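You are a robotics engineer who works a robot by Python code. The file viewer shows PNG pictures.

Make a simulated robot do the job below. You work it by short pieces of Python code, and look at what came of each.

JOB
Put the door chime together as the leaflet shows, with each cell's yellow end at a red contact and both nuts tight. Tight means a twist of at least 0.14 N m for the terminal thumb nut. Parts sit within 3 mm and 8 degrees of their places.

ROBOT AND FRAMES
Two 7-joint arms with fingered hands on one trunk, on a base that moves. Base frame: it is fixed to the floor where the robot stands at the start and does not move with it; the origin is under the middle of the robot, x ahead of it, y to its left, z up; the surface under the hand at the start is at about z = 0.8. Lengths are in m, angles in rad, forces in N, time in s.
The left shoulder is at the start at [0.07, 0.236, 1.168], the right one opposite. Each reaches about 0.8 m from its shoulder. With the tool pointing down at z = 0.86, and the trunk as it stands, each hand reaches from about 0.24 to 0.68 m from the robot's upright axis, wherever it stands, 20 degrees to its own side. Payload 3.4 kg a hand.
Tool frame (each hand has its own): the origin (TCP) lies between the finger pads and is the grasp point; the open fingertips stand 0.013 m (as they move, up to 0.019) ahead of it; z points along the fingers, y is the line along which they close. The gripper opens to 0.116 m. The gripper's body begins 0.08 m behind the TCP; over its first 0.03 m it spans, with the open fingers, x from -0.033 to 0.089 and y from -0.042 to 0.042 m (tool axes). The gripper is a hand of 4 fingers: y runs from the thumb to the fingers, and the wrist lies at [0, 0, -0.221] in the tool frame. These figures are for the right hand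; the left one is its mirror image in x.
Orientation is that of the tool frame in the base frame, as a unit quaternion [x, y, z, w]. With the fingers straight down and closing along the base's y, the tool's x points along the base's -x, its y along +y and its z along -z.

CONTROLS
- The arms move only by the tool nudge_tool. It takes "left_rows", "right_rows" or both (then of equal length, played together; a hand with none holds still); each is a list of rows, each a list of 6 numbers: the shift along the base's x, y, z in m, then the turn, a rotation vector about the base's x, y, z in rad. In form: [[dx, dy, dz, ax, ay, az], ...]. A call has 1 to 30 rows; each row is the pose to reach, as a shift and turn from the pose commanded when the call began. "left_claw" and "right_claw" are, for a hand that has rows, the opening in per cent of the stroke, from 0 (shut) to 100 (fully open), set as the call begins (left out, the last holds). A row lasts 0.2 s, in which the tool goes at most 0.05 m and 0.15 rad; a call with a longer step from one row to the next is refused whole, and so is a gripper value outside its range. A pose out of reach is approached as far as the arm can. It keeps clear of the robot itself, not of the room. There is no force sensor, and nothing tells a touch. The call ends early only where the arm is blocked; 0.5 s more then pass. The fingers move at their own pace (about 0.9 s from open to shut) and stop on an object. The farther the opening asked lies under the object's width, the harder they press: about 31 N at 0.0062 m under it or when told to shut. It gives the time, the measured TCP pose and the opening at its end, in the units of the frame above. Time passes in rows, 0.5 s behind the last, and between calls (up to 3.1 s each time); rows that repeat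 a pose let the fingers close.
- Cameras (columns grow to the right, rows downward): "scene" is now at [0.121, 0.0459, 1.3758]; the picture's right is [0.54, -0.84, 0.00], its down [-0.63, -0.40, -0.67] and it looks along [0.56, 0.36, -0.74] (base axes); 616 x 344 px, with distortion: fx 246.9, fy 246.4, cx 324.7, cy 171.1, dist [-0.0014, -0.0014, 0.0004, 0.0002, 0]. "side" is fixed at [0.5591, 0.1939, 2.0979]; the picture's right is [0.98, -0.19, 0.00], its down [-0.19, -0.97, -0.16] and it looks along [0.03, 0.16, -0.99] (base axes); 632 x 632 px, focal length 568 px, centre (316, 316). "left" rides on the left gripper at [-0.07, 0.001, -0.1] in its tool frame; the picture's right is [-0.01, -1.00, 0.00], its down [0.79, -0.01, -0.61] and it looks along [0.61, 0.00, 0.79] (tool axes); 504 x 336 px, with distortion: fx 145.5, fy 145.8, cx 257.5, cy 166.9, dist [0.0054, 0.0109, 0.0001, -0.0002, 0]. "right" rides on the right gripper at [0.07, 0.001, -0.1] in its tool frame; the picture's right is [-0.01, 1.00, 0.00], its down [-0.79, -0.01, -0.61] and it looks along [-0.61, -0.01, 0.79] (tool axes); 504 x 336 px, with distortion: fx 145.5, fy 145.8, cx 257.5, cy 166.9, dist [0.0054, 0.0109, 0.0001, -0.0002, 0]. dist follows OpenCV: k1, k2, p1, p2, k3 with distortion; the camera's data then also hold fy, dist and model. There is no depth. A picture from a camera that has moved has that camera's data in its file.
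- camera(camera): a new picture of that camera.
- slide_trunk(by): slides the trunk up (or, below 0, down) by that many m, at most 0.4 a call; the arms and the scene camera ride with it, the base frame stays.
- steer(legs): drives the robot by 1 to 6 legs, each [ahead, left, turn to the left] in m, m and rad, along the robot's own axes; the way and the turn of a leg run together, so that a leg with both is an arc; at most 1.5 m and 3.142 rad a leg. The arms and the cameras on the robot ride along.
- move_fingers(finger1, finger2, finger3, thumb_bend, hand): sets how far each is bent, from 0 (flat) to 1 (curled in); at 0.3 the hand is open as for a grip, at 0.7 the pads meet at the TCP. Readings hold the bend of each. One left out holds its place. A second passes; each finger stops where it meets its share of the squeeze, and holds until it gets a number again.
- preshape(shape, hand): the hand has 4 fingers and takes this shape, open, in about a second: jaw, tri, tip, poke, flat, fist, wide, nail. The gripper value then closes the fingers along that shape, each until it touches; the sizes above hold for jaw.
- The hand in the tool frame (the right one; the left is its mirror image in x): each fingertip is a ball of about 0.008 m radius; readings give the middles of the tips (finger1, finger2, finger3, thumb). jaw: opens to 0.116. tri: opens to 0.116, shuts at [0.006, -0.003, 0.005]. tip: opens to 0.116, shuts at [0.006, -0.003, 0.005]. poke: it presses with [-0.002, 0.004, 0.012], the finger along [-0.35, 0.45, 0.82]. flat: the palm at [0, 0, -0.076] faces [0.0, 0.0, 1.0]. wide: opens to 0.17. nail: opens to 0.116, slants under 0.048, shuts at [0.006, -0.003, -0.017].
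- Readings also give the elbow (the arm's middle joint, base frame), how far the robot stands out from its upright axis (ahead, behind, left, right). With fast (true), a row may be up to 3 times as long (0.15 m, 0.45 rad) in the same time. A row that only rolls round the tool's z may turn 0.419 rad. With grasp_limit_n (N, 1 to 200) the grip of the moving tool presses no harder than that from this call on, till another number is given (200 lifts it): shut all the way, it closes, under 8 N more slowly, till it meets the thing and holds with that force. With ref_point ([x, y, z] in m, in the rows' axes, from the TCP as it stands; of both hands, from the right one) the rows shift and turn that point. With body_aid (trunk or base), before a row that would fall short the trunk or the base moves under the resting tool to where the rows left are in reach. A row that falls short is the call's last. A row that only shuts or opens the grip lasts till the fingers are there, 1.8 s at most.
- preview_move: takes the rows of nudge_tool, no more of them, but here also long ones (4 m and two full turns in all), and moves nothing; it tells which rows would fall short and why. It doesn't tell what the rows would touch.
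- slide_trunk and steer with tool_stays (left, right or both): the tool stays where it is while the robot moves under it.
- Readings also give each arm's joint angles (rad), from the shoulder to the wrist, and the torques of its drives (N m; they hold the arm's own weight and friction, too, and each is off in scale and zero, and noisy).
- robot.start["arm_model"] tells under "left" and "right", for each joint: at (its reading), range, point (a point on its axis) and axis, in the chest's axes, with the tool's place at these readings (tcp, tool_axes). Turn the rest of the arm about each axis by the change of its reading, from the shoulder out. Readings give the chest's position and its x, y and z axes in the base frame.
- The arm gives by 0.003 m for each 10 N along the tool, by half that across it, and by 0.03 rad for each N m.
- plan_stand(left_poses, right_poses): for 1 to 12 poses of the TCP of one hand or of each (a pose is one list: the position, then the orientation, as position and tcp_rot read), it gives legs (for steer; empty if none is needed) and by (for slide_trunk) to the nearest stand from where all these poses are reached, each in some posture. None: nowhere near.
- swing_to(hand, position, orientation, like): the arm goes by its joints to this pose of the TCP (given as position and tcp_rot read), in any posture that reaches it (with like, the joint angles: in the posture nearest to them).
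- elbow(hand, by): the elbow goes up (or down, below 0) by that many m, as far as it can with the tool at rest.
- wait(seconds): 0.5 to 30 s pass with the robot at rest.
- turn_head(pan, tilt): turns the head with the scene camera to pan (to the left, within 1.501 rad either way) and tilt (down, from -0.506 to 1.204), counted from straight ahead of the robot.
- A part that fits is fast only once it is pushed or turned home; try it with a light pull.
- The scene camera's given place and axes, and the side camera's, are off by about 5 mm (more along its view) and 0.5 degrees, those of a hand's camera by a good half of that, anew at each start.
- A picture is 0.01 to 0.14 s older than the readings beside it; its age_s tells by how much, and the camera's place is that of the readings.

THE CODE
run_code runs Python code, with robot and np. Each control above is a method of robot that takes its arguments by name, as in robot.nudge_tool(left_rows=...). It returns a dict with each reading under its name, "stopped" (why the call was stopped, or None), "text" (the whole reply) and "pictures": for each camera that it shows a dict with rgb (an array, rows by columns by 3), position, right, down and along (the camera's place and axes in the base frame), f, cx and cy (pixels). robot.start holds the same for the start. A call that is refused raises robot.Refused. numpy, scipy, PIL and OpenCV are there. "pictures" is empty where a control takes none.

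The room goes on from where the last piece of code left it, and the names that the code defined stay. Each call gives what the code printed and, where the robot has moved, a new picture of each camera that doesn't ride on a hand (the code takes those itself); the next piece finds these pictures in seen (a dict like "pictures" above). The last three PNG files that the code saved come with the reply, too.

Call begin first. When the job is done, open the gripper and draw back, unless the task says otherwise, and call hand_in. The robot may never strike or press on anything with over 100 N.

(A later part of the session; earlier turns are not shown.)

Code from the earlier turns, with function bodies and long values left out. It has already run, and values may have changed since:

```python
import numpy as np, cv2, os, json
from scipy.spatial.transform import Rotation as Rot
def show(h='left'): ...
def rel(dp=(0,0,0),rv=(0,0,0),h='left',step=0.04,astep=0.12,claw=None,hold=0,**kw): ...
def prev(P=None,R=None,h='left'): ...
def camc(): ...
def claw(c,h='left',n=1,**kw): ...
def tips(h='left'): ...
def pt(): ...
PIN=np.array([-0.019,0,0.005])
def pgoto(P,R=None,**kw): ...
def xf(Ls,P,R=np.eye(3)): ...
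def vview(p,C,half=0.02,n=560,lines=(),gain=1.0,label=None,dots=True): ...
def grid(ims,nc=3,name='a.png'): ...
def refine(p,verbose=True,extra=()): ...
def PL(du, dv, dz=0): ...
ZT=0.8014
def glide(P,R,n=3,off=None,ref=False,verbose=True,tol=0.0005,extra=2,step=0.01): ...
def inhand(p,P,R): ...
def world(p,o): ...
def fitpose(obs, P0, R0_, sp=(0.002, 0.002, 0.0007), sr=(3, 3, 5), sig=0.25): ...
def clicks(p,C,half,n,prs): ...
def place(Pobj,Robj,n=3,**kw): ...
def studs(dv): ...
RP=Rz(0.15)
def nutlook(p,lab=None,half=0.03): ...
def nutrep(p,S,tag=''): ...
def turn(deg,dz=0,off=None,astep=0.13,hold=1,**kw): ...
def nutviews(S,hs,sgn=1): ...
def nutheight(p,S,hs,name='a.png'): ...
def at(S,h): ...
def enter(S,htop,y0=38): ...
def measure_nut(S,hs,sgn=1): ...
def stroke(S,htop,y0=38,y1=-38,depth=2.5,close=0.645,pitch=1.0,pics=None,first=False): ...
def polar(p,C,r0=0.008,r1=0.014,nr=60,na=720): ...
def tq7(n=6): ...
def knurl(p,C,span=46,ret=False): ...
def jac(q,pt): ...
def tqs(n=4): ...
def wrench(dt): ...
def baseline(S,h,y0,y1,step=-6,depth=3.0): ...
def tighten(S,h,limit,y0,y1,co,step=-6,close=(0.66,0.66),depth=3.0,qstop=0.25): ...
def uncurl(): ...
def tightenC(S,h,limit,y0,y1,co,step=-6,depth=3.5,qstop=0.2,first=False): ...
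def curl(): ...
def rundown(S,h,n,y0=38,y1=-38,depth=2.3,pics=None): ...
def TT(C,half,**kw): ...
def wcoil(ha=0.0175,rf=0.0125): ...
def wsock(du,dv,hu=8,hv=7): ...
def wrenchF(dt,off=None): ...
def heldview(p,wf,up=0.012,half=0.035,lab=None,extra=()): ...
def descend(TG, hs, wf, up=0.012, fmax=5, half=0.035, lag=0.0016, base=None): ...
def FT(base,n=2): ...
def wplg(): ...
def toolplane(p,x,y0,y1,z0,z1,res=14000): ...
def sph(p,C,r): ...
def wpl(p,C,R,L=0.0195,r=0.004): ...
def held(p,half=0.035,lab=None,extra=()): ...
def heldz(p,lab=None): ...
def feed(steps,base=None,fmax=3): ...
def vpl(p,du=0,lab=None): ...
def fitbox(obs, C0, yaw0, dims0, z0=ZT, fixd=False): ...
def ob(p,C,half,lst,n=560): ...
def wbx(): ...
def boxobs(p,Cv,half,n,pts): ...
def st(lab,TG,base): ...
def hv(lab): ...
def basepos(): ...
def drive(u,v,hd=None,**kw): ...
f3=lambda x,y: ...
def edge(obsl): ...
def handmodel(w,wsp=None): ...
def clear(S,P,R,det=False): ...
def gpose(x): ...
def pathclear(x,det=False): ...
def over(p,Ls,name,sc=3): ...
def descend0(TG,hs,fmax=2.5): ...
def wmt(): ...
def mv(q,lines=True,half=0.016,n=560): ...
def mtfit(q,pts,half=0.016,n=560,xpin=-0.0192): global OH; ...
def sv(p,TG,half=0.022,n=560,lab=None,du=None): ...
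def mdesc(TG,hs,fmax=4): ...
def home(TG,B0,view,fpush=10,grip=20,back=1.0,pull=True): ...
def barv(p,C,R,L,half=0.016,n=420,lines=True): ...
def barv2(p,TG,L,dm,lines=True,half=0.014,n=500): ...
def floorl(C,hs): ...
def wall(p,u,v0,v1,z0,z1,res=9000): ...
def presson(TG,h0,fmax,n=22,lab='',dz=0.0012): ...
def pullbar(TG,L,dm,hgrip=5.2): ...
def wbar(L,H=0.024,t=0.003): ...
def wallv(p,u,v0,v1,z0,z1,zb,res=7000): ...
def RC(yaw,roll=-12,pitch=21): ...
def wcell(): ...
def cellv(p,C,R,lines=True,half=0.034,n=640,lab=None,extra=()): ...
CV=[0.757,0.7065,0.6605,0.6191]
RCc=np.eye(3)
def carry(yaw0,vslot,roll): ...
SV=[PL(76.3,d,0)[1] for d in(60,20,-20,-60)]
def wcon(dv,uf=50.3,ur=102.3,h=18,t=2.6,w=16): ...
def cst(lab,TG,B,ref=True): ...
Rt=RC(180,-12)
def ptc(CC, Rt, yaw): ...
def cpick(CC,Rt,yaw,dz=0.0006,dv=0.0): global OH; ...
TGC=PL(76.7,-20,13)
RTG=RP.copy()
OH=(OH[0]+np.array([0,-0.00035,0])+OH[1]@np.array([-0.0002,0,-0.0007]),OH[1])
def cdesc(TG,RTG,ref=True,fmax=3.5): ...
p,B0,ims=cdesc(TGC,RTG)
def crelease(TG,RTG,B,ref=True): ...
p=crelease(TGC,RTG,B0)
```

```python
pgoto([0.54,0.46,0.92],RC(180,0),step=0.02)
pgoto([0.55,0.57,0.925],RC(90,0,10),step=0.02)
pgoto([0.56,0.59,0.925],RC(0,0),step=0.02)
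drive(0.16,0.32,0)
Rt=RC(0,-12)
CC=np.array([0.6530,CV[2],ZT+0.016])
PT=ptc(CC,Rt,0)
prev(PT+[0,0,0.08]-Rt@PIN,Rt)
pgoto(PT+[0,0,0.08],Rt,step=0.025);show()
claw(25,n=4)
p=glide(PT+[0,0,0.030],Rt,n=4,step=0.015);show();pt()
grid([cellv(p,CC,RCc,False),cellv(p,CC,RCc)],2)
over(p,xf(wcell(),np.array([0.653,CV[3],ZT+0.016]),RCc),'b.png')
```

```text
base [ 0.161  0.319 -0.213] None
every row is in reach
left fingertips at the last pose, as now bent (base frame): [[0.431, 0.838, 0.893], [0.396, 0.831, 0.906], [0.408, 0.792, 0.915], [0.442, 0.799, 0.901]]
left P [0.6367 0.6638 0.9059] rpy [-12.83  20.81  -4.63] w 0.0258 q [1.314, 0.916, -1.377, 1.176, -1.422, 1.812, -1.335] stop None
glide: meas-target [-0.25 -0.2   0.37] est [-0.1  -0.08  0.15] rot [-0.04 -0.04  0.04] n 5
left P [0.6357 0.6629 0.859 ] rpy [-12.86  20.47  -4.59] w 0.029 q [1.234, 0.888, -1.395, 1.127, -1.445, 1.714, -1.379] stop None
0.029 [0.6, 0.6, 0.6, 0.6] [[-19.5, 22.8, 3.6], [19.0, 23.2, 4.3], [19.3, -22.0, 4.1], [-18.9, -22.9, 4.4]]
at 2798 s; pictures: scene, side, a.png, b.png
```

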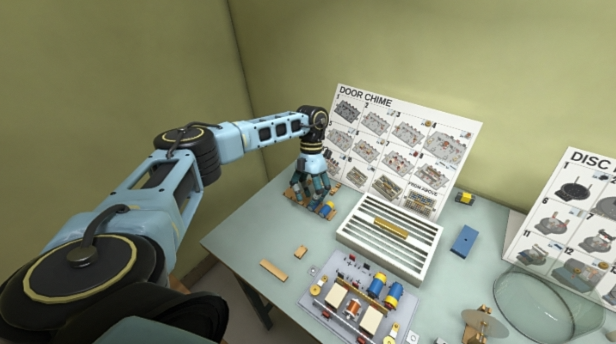

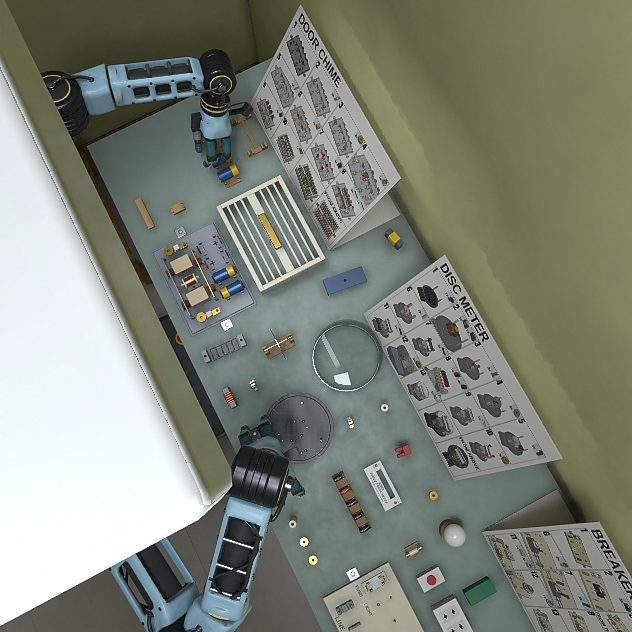

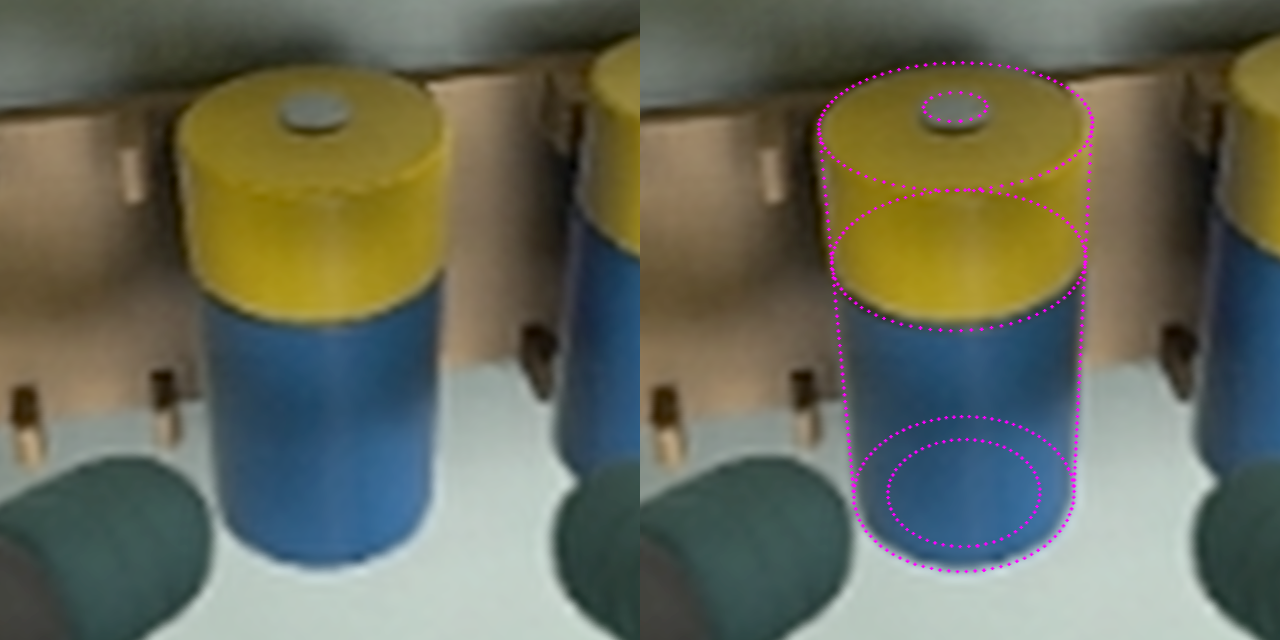

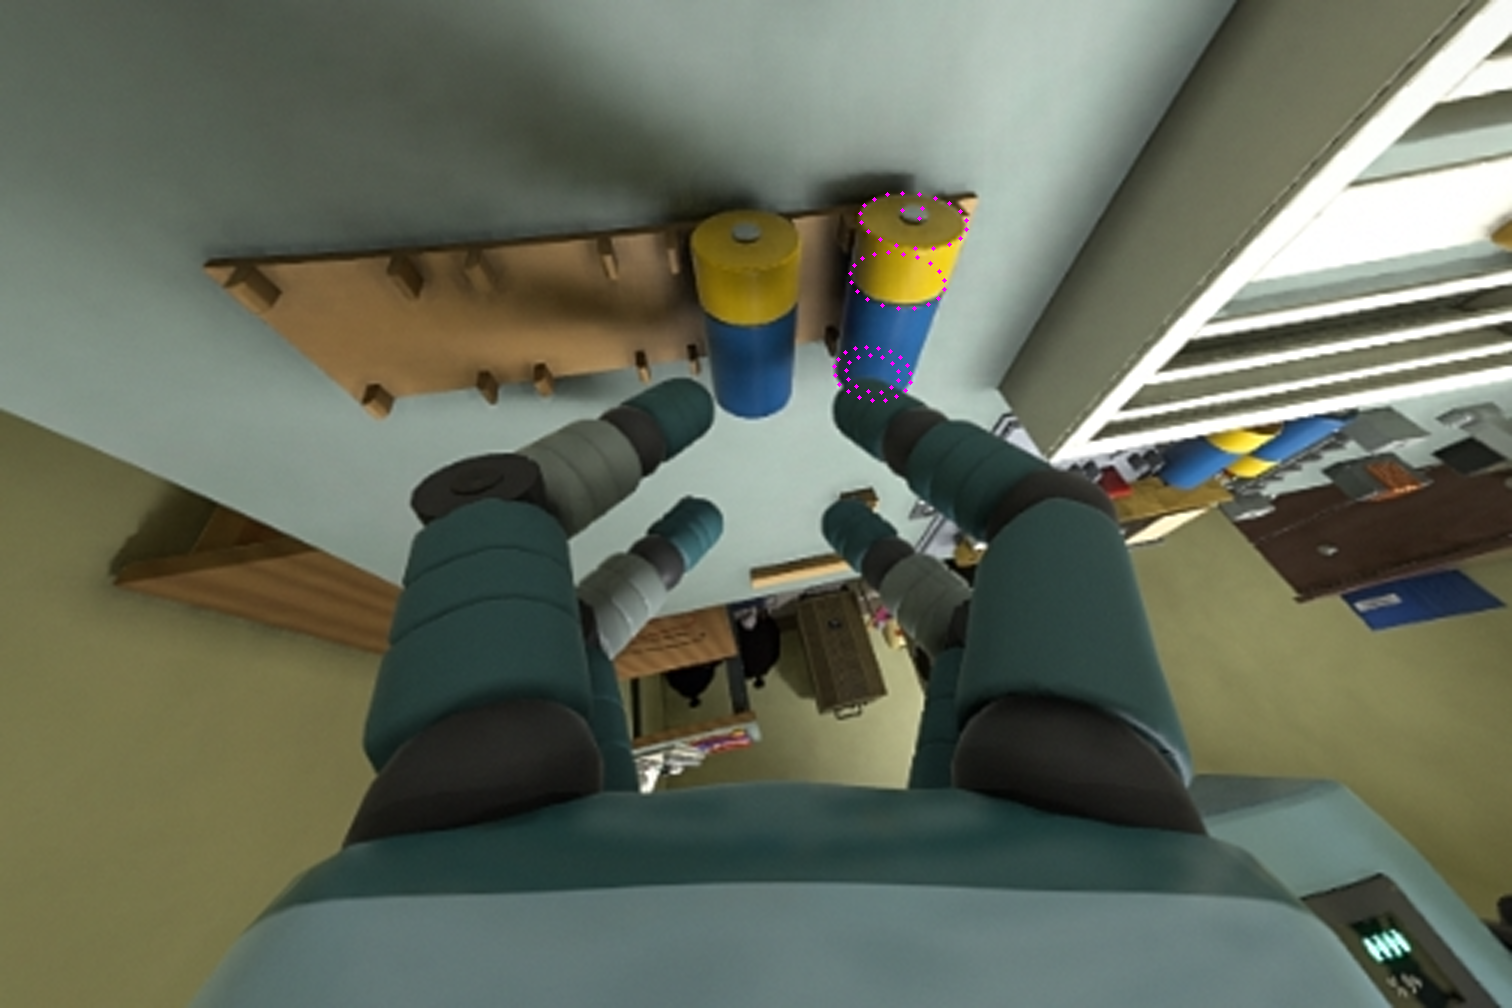

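```python
CC=np.array([0.6527,0.6607,ZT+0.016])
p=cpick(CC,Rt,0,dz=-0.0006,dv=0.0007)
```

```text
glide: meas-target [ 0.32 -0.15  0.18] est [ 0.13 -0.06  0.07] rot [-0.04 -0.    0.01] n 3
glide: meas-target [-0.68  0.33  0.98] est [-0.27  0.13  0.39] rot [ 0.33 -0.16  0.13] n 4
0.018 [0.62, 0.71, 0.7, 0.6] [[-18.9, 19.7, 4.3], [19.1, 5.9, 5.6], [18.5, -7.4, 5.6], [-19.0, -20.4, 3.4]]
0.0164 [0.64, 0.72, 0.71, 0.61] [[-19.4, 16.4, 4.9], [18.8, 4.2, 4.6], [19.3, -6.3, 3.9], [-18.2, -19.2, 3.3]]
[-0.0197 -0.0006  0.0042]
0.0156 [0.64, 0.72, 0.71, 0.61] [[-19.4, 16.4, 4.9], [18.8, 4.2, 4.6], [19.3, -6.3, 3.9], [-18.5, -19.5, 3.9]]
at 2806 s; pictures: scene, side, a.png
```

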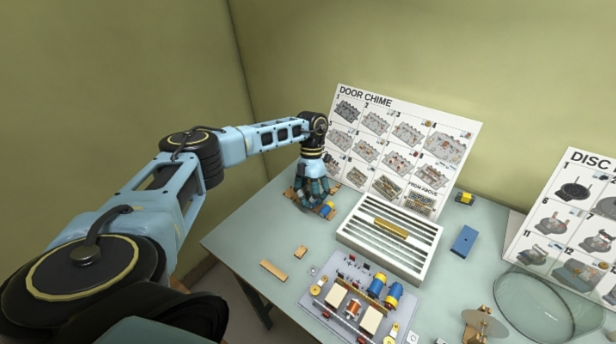

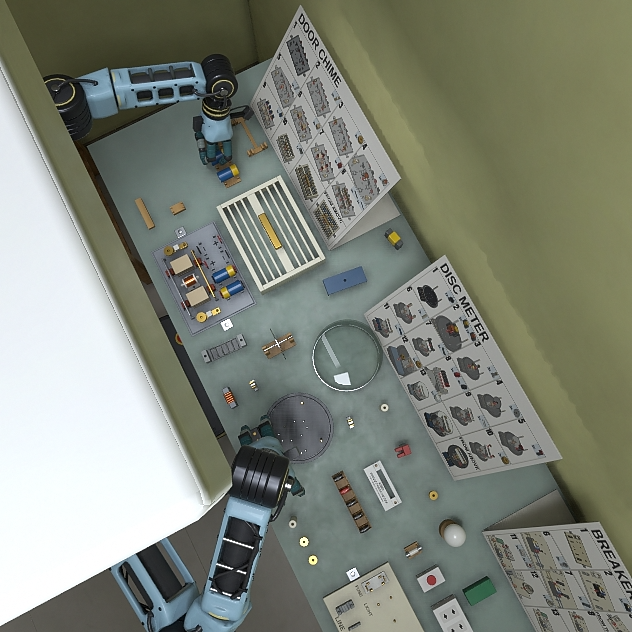

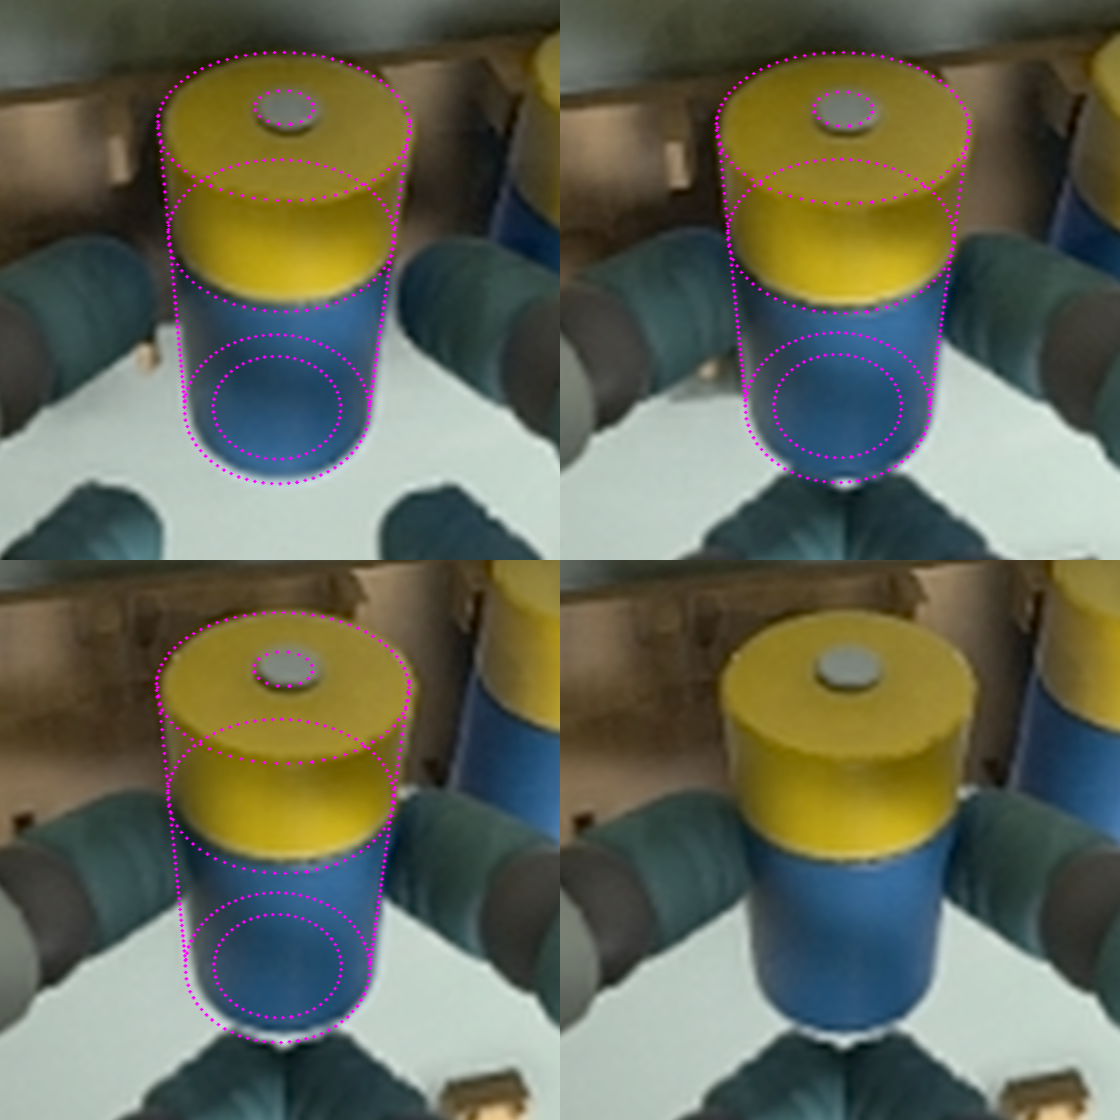

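```python
OH=(OH[0]+np.array([0,-0.00055,0])+OH[1]@np.array([0.0001,0,-0.0004]),OH[1])
carry(0,SV[1],-12)
def objR(Rtool,xdir):
    Ro=Rtool@OH[1];a=np.cross(Ro[:,0],xdir);return Rot.from_rotvec(a).as_matrix()@Ro
TGC=PL(76.7,20,13);RTG=objR(RP@RC(180,-12),-RP[:,0])
p=place(TGC+[0,0,0.036],RTG,n=3,ref=True);show()
over(p,xf(wcell(),TGC,RTG),'b.png')
grid([cellv(p,*world(p,OH)),cellv(p,TGC,RTG,lines=False)],2)
```

```text
base [0.06  0.242 0.016] None
every row is in reach
left fingertips at the last pose, as now bent (base frame): [[0.392, 0.559, 0.903], [0.422, 0.584, 0.914], [0.419, 0.593, 0.912], [0.382, 0.592, 0.896]]
left P [0.5528 0.4425 0.9091] rpy [  13.27   20.55 -175.34] w 0.015 q [1.178, 1.126, -1.333, 2.054, -1.946, 1.154, 2.557] stop None
0.015 [0.64, 0.72, 0.71, 0.61] [[-19.4, 16.4, 4.9], [18.8, 4.2, 4.6], [19.3, -6.3, 3.9], [-18.5, -19.5, 3.9]]
glide: meas-target [-0.61 -0.27  0.59] est [-0.24 -0.11  0.23] rot [ 0.24 -0.11  0.15] n 3
left P [0.5538 0.4415 0.8685] rpy [  12.54   20.42 -175.27] w 0.015 q [1.134, 1.094, -1.408, 2.009, -2.042, 1.072, 2.587] stop None
at 2820 s; pictures: scene, side, b.png, a.png
```

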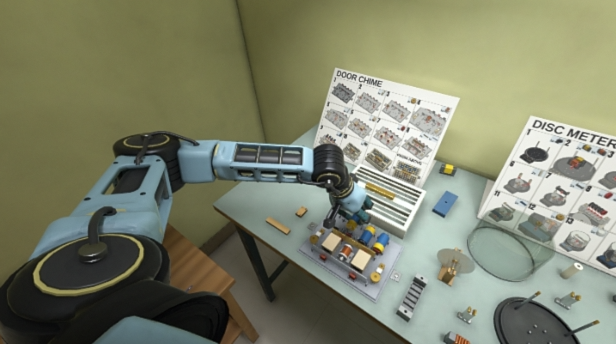

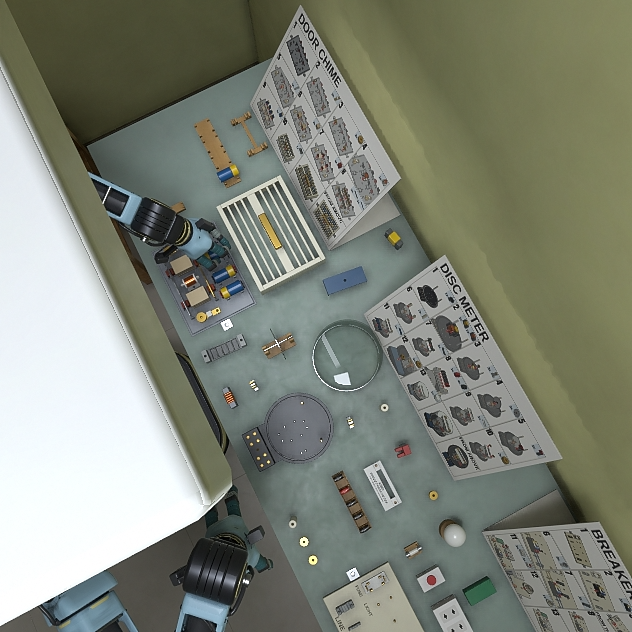

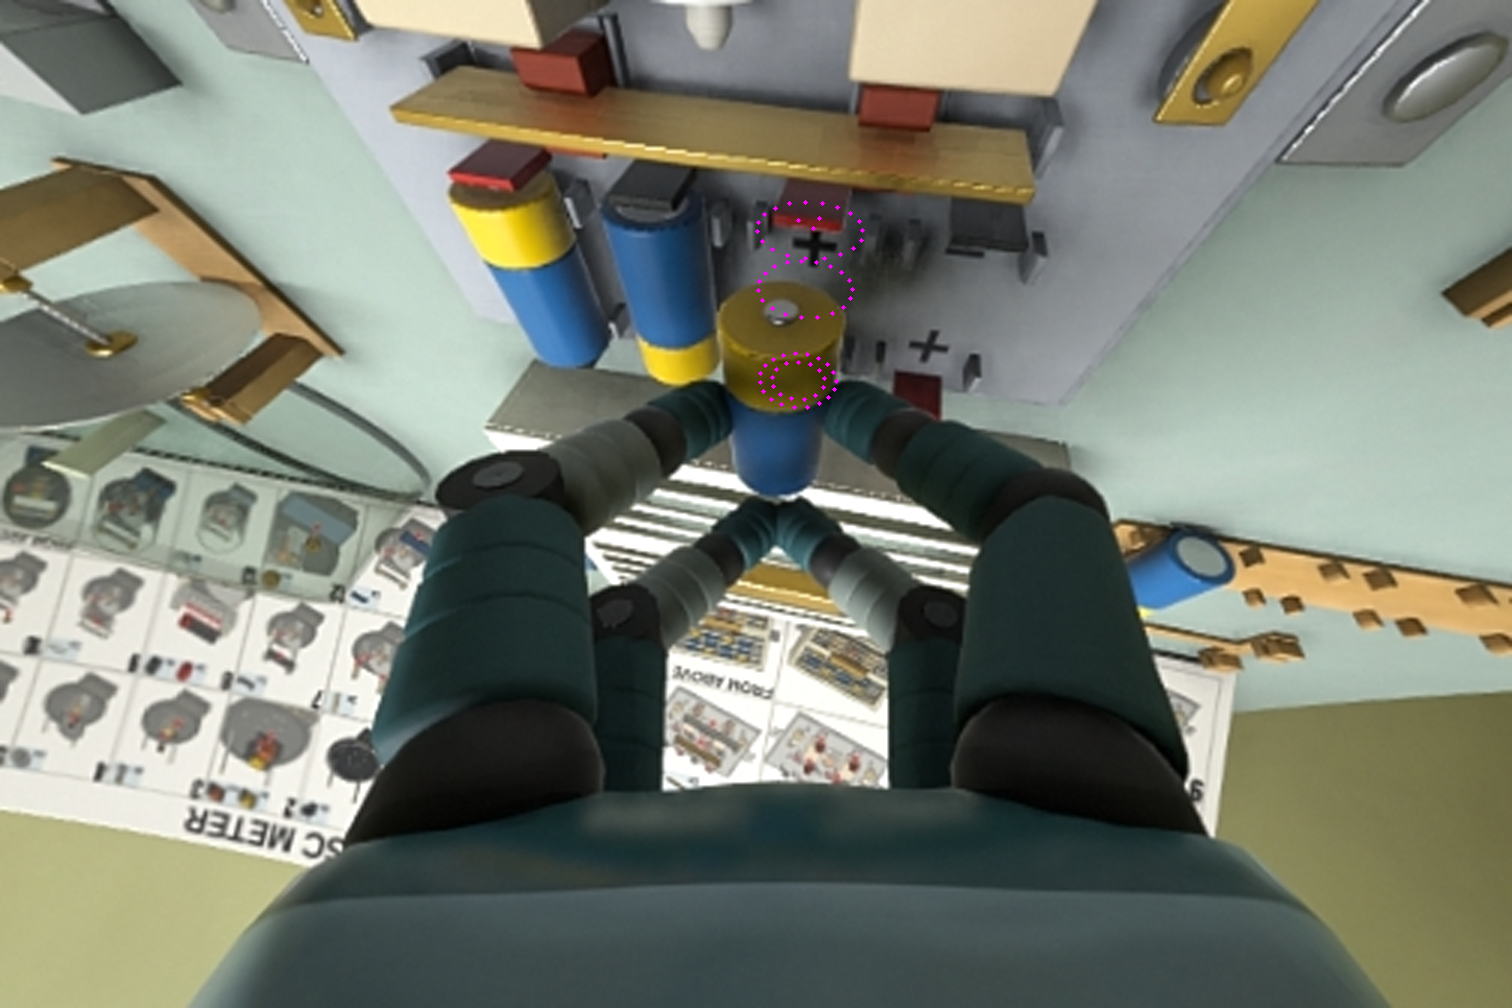

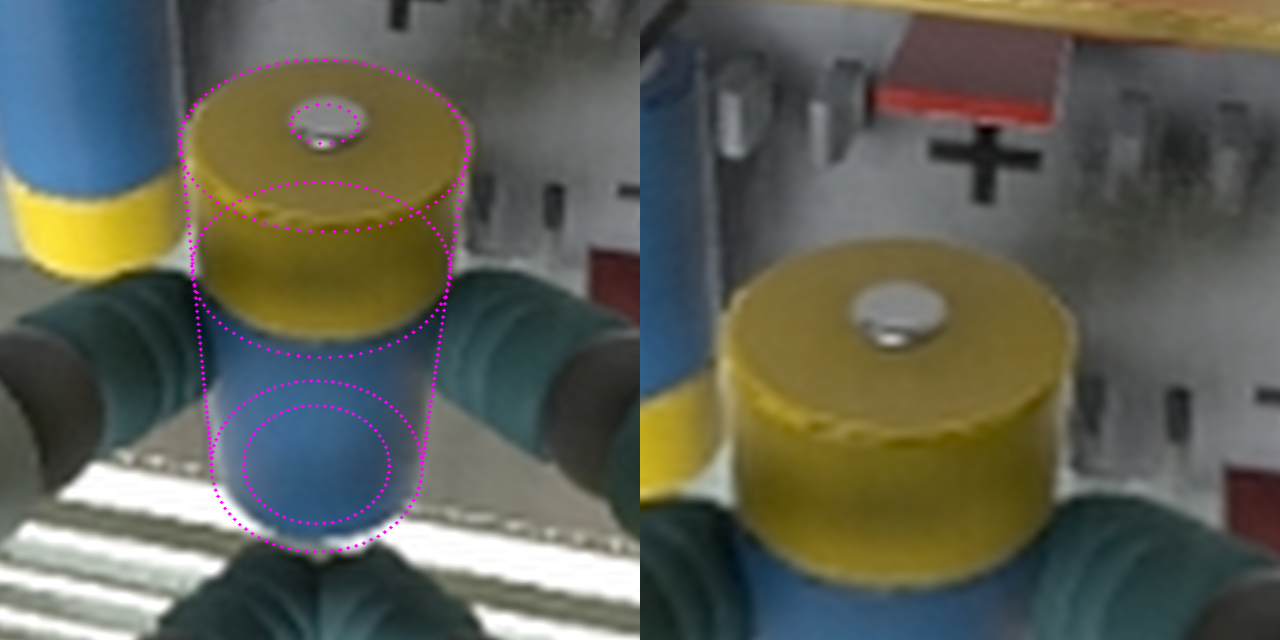

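```python
Rw=p['tool'][1]
OH=(OH[0]+np.array([0,-0.00045,0])+Rw.T@np.array([-0.0002,0,-0.0005]),OH[1])
p,B0,ims=cdesc(TGC,RTG)
grid(ims,2)
```

```text
glide: meas-target [-0.14  0.49  0.69] est [-0.06  0.2   0.27] rot [-0.04  0.35 -0.37] n 3
h 21 [ 0.55  0.23 20.45] F [-0.1  0.1  0. ] [[-19.4, 16.4, 4.9], [-18.5, -19.5, 3.9]]
h 18 [ 0.1  -0.73 17.53] F [ 0.1 -0.1 -0.2] [[-19.4, 16.4, 4.9], [-18.5, -19.5, 3.9]]
h 15 [ 0.05 -0.18 14.86] F [-0.   0.   0.1] [[-19.4, 16.4, 4.9], [-18.5, -19.5, 3.9]]
h 12 [ 0.71  0.25 10.79] F [-0.   0.1 -0.1] [[-19.4, 16.4, 4.9], [-18.5, -19.5, 3.9]]
h 9 [0.12 0.41 9.27] F [-0.  -0.1 -0.1] [[-19.4, 16.4, 4.9], [-18.5, -19.5, 3.9]]
h 6 [-0.04 -0.07  5.98] F [-0.1  0.1  0.1] [[-19.4, 16.4, 4.9], [-18.5, -19.5, 3.9]]
h 3 [ 0.33 -0.02  2.11] F [ 0.  -0.1 -0.2] [[-19.4, 16.4, 4.9], [-18.5, -19.5, 3.9]]
h 2 [ 0.86 -0.11  2.15] F [-0.1  0.2 -0. ] [[-19.4, 16.4, 4.9], [-18.5, -19.5, 3.9]]
h 1 [-0.13 -0.06  0.34] F [-0.7  0.4  1.1] [[-19.4, 16.4, 4.9], [-18.5, -19.5, 3.9]]
h 0 [-0.37  0.79  0.07] F [-0.7  0.1 -0.7] [[-19.4, 16.4, 4.9], [-18.5, -19.5, 3.9]]
h -1 [-0.04  0.51 -0.14] F [ 0.3 -0.6 -3.8] [[-19.4, 16.4, 4.9], [-18.5, -19.5, 3.9]]
at 2837 s; pictures: scene, side, a.png
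```

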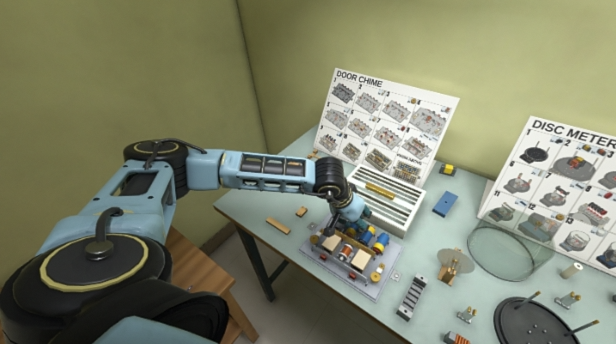

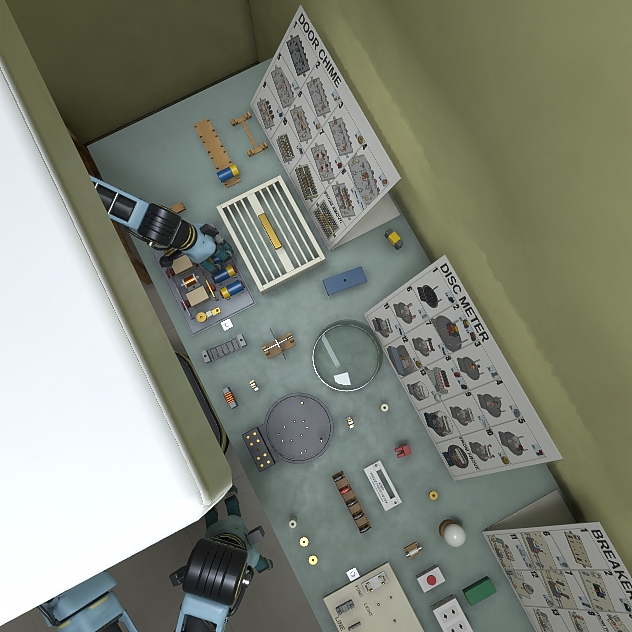

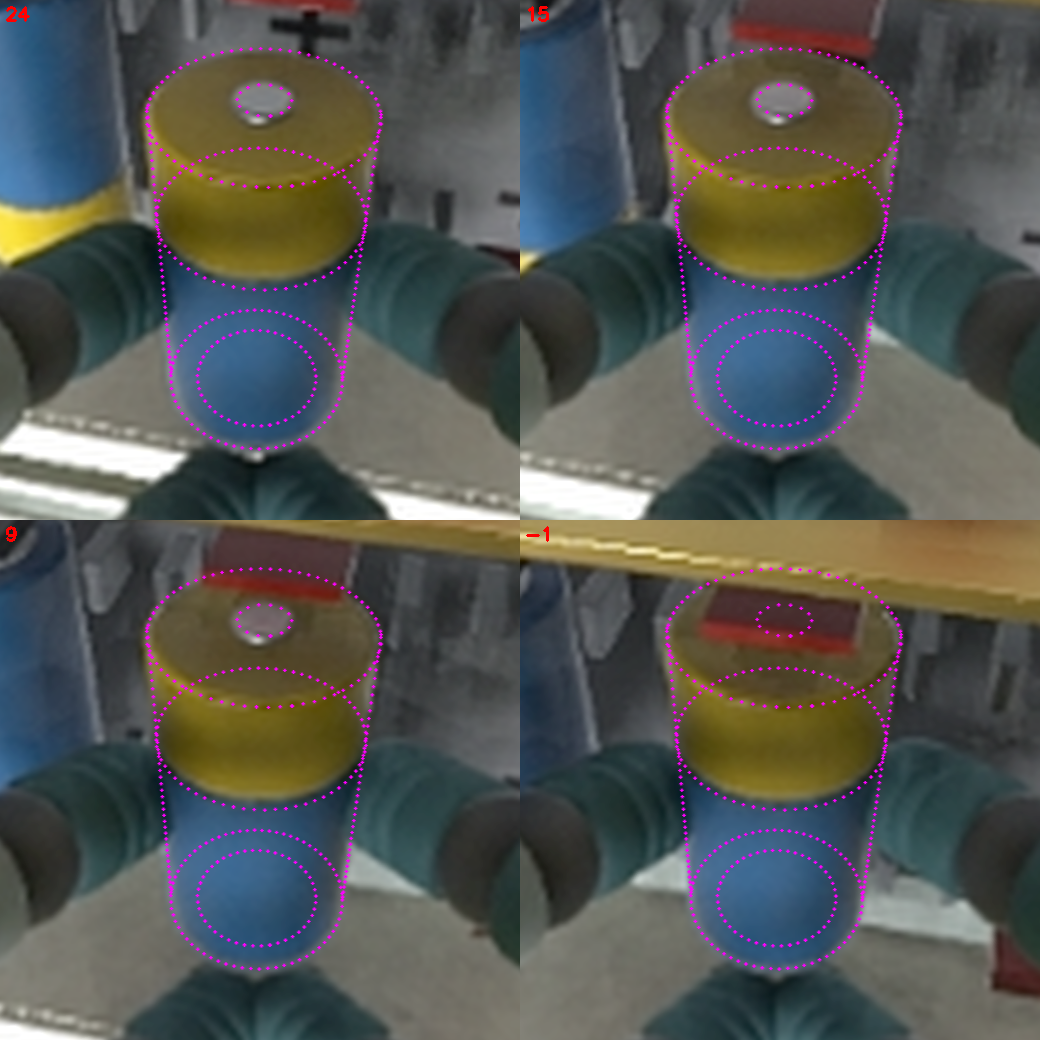

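```python
p=crelease(TGC,RTG,B0)
pgoto([0.54,0.47,0.915],RC(180,-12),step=0.02)
Rt=RC(180,-8)
CC=np.array([0.6527,0.6190,ZT+0.016])
PT=ptc(CC,Rt,180)
pgoto(PT+[0,0,0.09],Rt,step=0.025);show()
claw(28,n=3)
p=glide(PT+[0,0,0.030],Rt,n=4,step=0.015);show();pt()
grid([cellv(p,CC,RCc,False),cellv(p,CC,RCc)],2,'c.png')
```

```text
push0 [-0.11  0.61 -0.34] F [ 0.3 -0.3 -6. ] [[-19.4, 16.4, 4.9], [-18.5, -19.5, 3.9]]
push1 [-0.09  0.86 -0.89] F [ 0.2 -0.2 -8.3] [[-19.4, 16.4, 4.9], [-18.5, -19.5, 3.9]]
push2 [-0.08  0.86 -0.89] F [-0.1 -0.1 -7.7] [[-19.4, 16.4, 4.9], [-18.5, -19.5, 3.9]]
push3 [-0.31 -0.64 -0.85] F [  0.7  -1.7 -12.7] [[-18.7, 17.4, 2.8], [-18.9, -17.5, 2.5]]
back [-0.33  0.23  0.36] F [ 0.   0.1 -1. ] [[-18.7, 17.4, 2.8], [-19.4, -18.9, 4.0]]
0.0222 [0.61, 0.69, 0.68, 0.61] [[-19.6, 21.4, 2.9], [18.3, 8.8, 4.0], [18.7, -12.1, 4.0], [-19.4, -18.9, 4.0]]
open [ 0.09  0.94 -0.78] F [-0.8 -2.6 -0.1] [[-19.1, 22.0, 3.3], [-18.7, -18.9, 3.3]]
up4 [0.32 0.81 4.77] F [-0.5 -1.7 -0.1] [[-19.7, 23.1, 4.5], [-19.0, -18.0, 3.2]]
up16 [-0.93 -0.03 16.24] F [-0.4  0.3 -0.1] [[-18.7, 19.8, 3.4], [-19.2, -21.0, 5.4]]
refine 1 [0.27 0.11 0.2 ] [ 0.02 -0.02 -0.01]
left P [0.6698 0.6209 0.9185] rpy [   8.9    21.12 -176.97] w 0.0265 q [1.229, 1.035, -1.239, 1.306, -1.696, 1.161, 1.824] stop None
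glide: meas-target [ 0.21 -0.63 -0.05] est [ 0.08 -0.25 -0.02] rot [ 0.2   0.04 -0.06] n 4
left P [0.6705 0.6194 0.8589] rpy [   8.32   20.74 -177.13] w 0.0324 q [1.168, 0.986, -1.318, 1.227, -1.698, 1.026, 1.803] stop None
0.0324 [0.59, 0.59, 0.59, 0.59] [[-19.3, 23.6, 3.6], [18.7, 24.1, 5.1], [19.1, -23.7, 4.8], [-18.6, -23.7, 5.1]]
at 2858 s; pictures: scene, side, a.png, b.png, c.png
```

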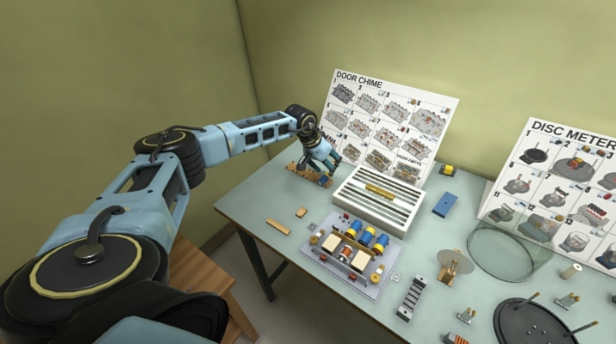

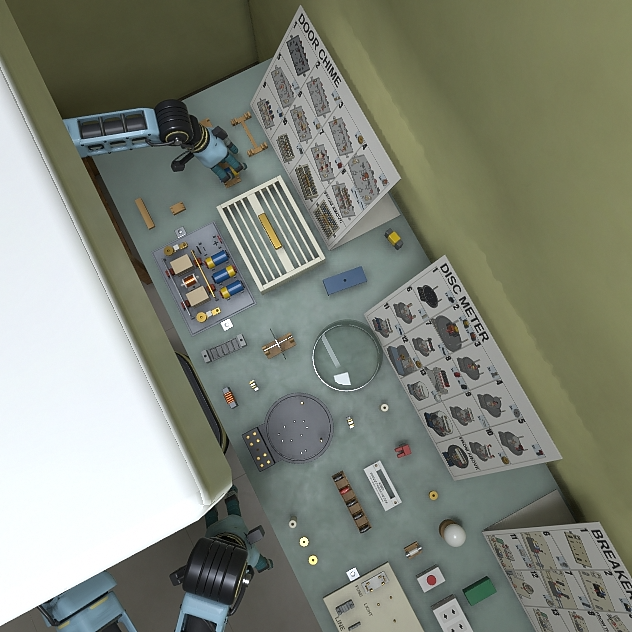

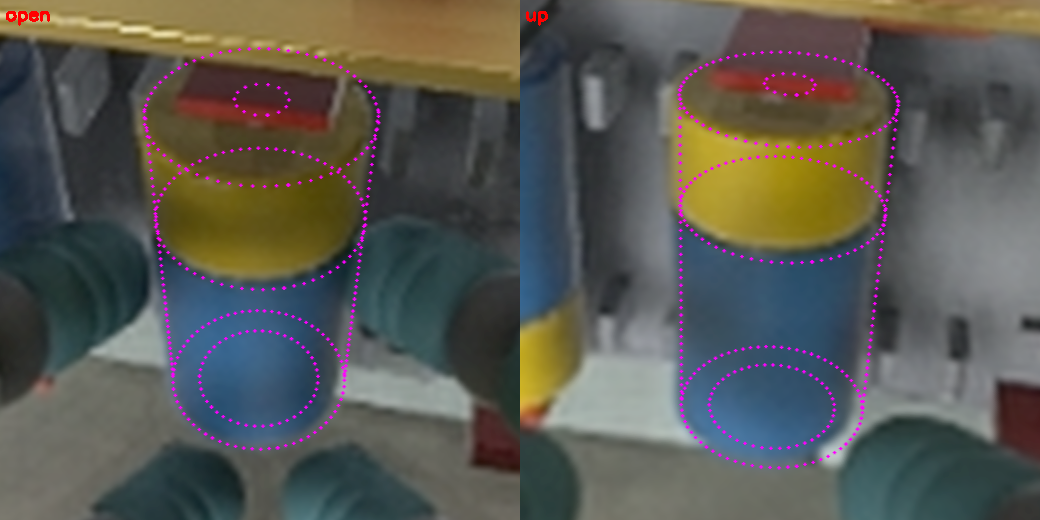

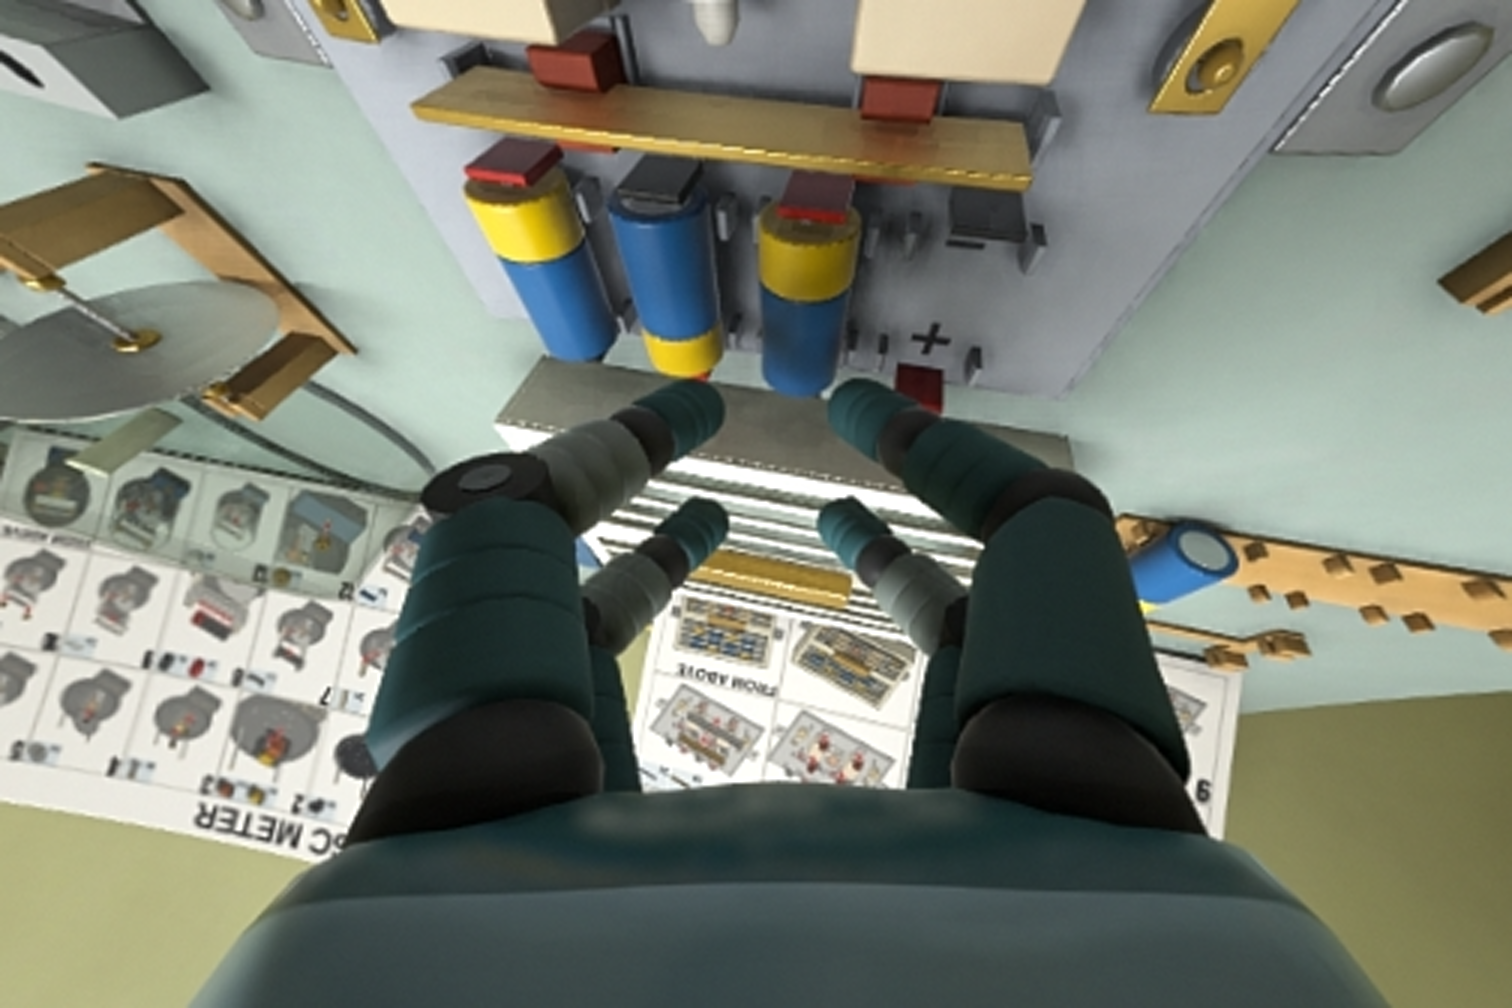

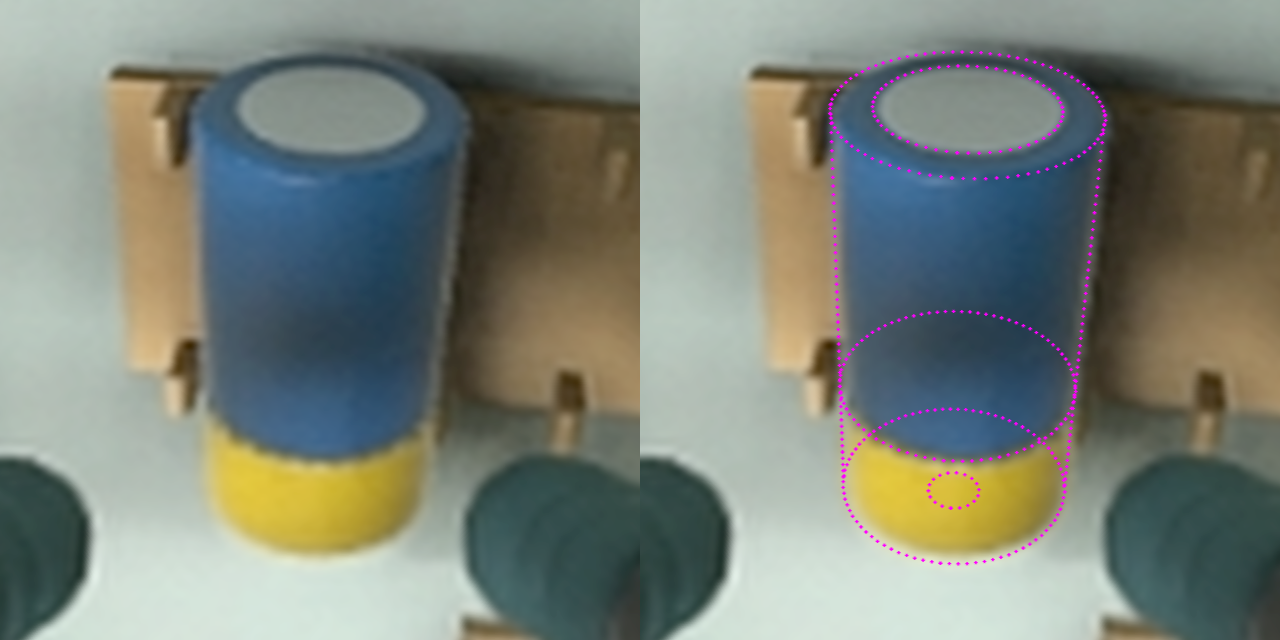

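```python
CC=np.array([0.6528,0.6192,ZT+0.016])
p=cpick(CC,Rt,180,dz=-0.0009,dv=0.0)
```

```text
glide: meas-target [ 0.07  0.81 -0.2 ] est [ 0.03  0.32 -0.08] rot [-0.19 -0.14 -0.12] n 5
glide: meas-target [ 0.4  -0.13  0.32] est [ 0.16 -0.05  0.13] rot [0.16 0.21 0.28] n 2
0.0146 [0.62, 0.7, 0.71, 0.62] [[-19.2, 20.5, 3.2], [18.8, 8.2, 5.3], [18.6, -5.3, 4.9], [-17.2, -17.1, 4.4]]
0.0134 [0.63, 0.7, 0.72, 0.63] [[-18.3, 19.1, 4.0], [18.6, 6.5, 3.8], [18.1, -3.2, 4.7], [-18.2, -16.6, 4.1]]
[-0.0198 -0.0006  0.0047]
0.0135 [0.63, 0.71, 0.72, 0.63] [[-18.3, 19.1, 4.0], [18.6, 6.5, 3.8], [18.1, -3.2, 4.7], [-18.2, -16.6, 4.1]]
at 2868 s; pictures: scene, side, a.png
```

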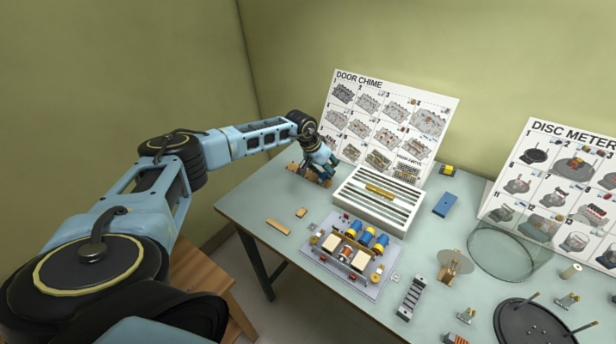

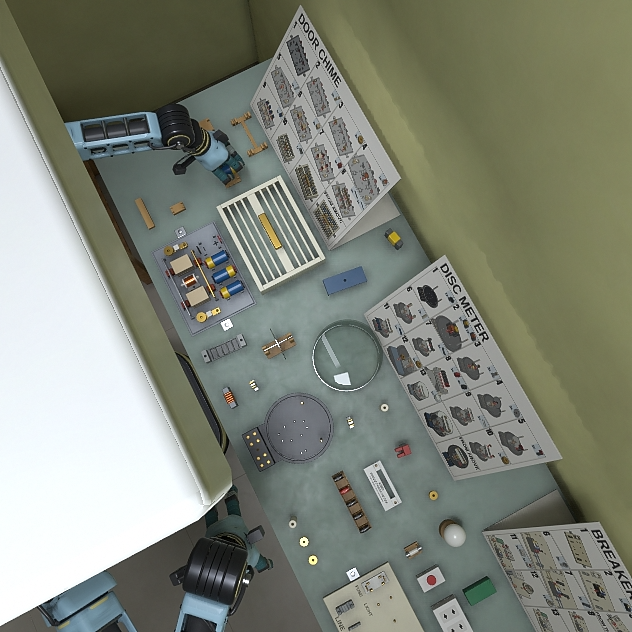

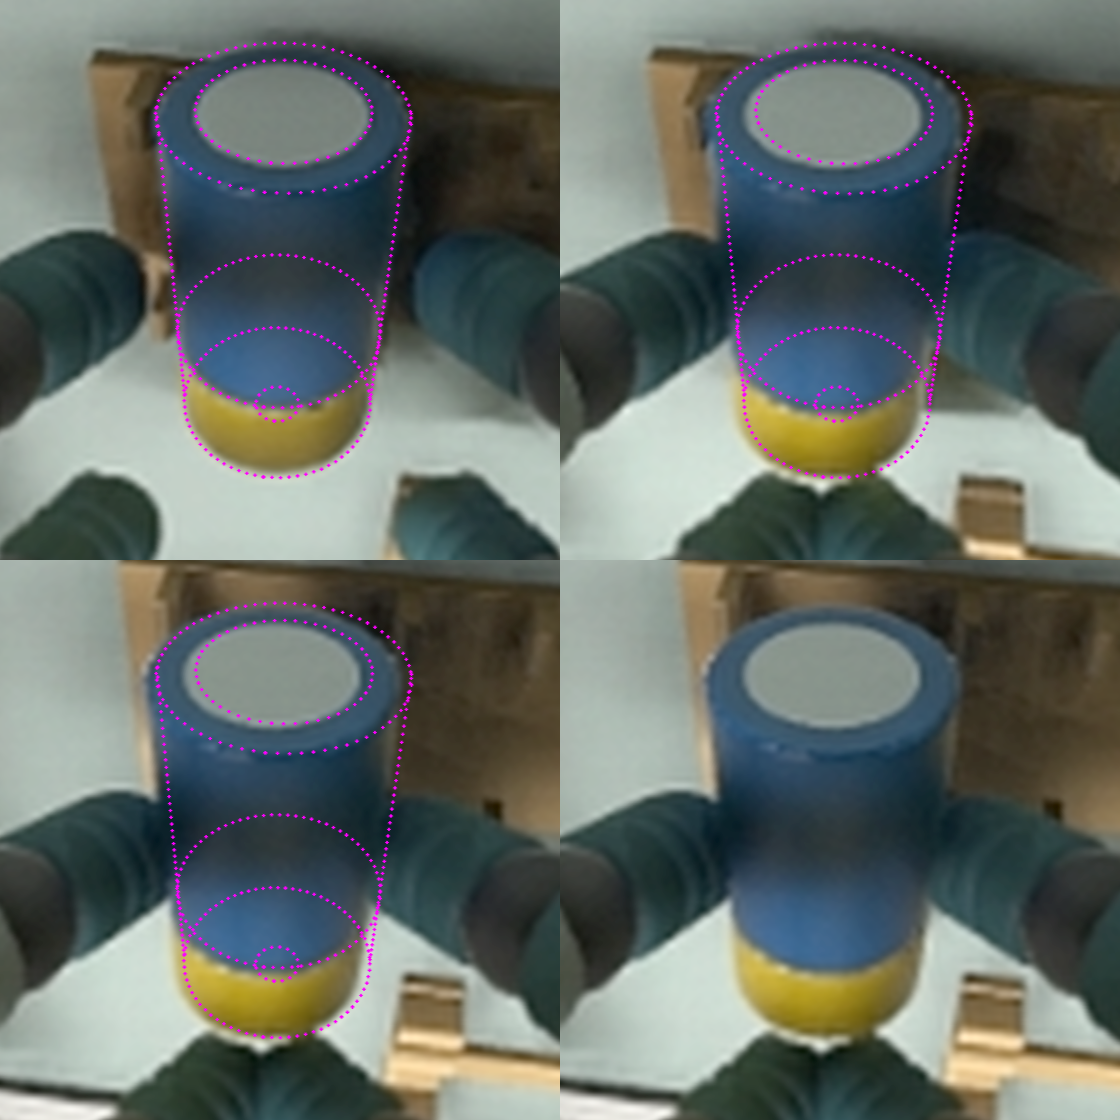

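```python
Rw=p['tool'][1]
OH=(OH[0]+np.array([0,0.0012,0])+Rw.T@np.array([0.0001,0,0.0004]),OH[1])
rel([0,0,0.04],step=0.01)
Rt=RC(180,-12)
pgoto([0.61,0.60,0.92],Rt,step=0.02)
pgoto([0.538,SV[0],0.90],Rt,step=0.02);show();pt()
TGC=PL(76.7,60,13);RTG=objR(RP@RC(180,-12),RP[:,0])
p=place(TGC+[0,0,0.036],RTG,n=3,ref=True);show()
W=sum([wcon(d,uf=51.1,ur=102.2,h=20.8,t=2.8) for d in(60,20,-20,-60)],[])
over(p,W,'b.png')
grid([cellv(p,*world(p,OH)),vview(p,PL(51,60,18),0.02,n=640,lines=W,gain=1.3)],2)
```

```text
left P [0.5551 0.4817 0.911 ] rpy [  12.93   20.6  -175.28] w 0.0135 q [1.164, 1.223, -1.325, 2.032, -1.888, 1.105, 2.44] stop None
0.0135 [0.63, 0.71, 0.72, 0.63] [[-18.3, 19.1, 4.0], [18.6, 6.5, 3.8], [18.1, -3.2, 4.7], [-18.2, -16.6, 4.1]]
glide: meas-target [ 0.15 -0.62  0.17] est [ 0.06 -0.25  0.07] rot [-0.15 -0.09 -0.43] n 4
left P [0.5531 0.4825 0.8675] rpy [  12.99   20.47 -175.42] w 0.0135 q [1.084, 1.197, -1.363, 1.983, -1.967, 1.014, 2.445] stop None
at 2876 s; pictures: scene, side, b.png, a.png
```

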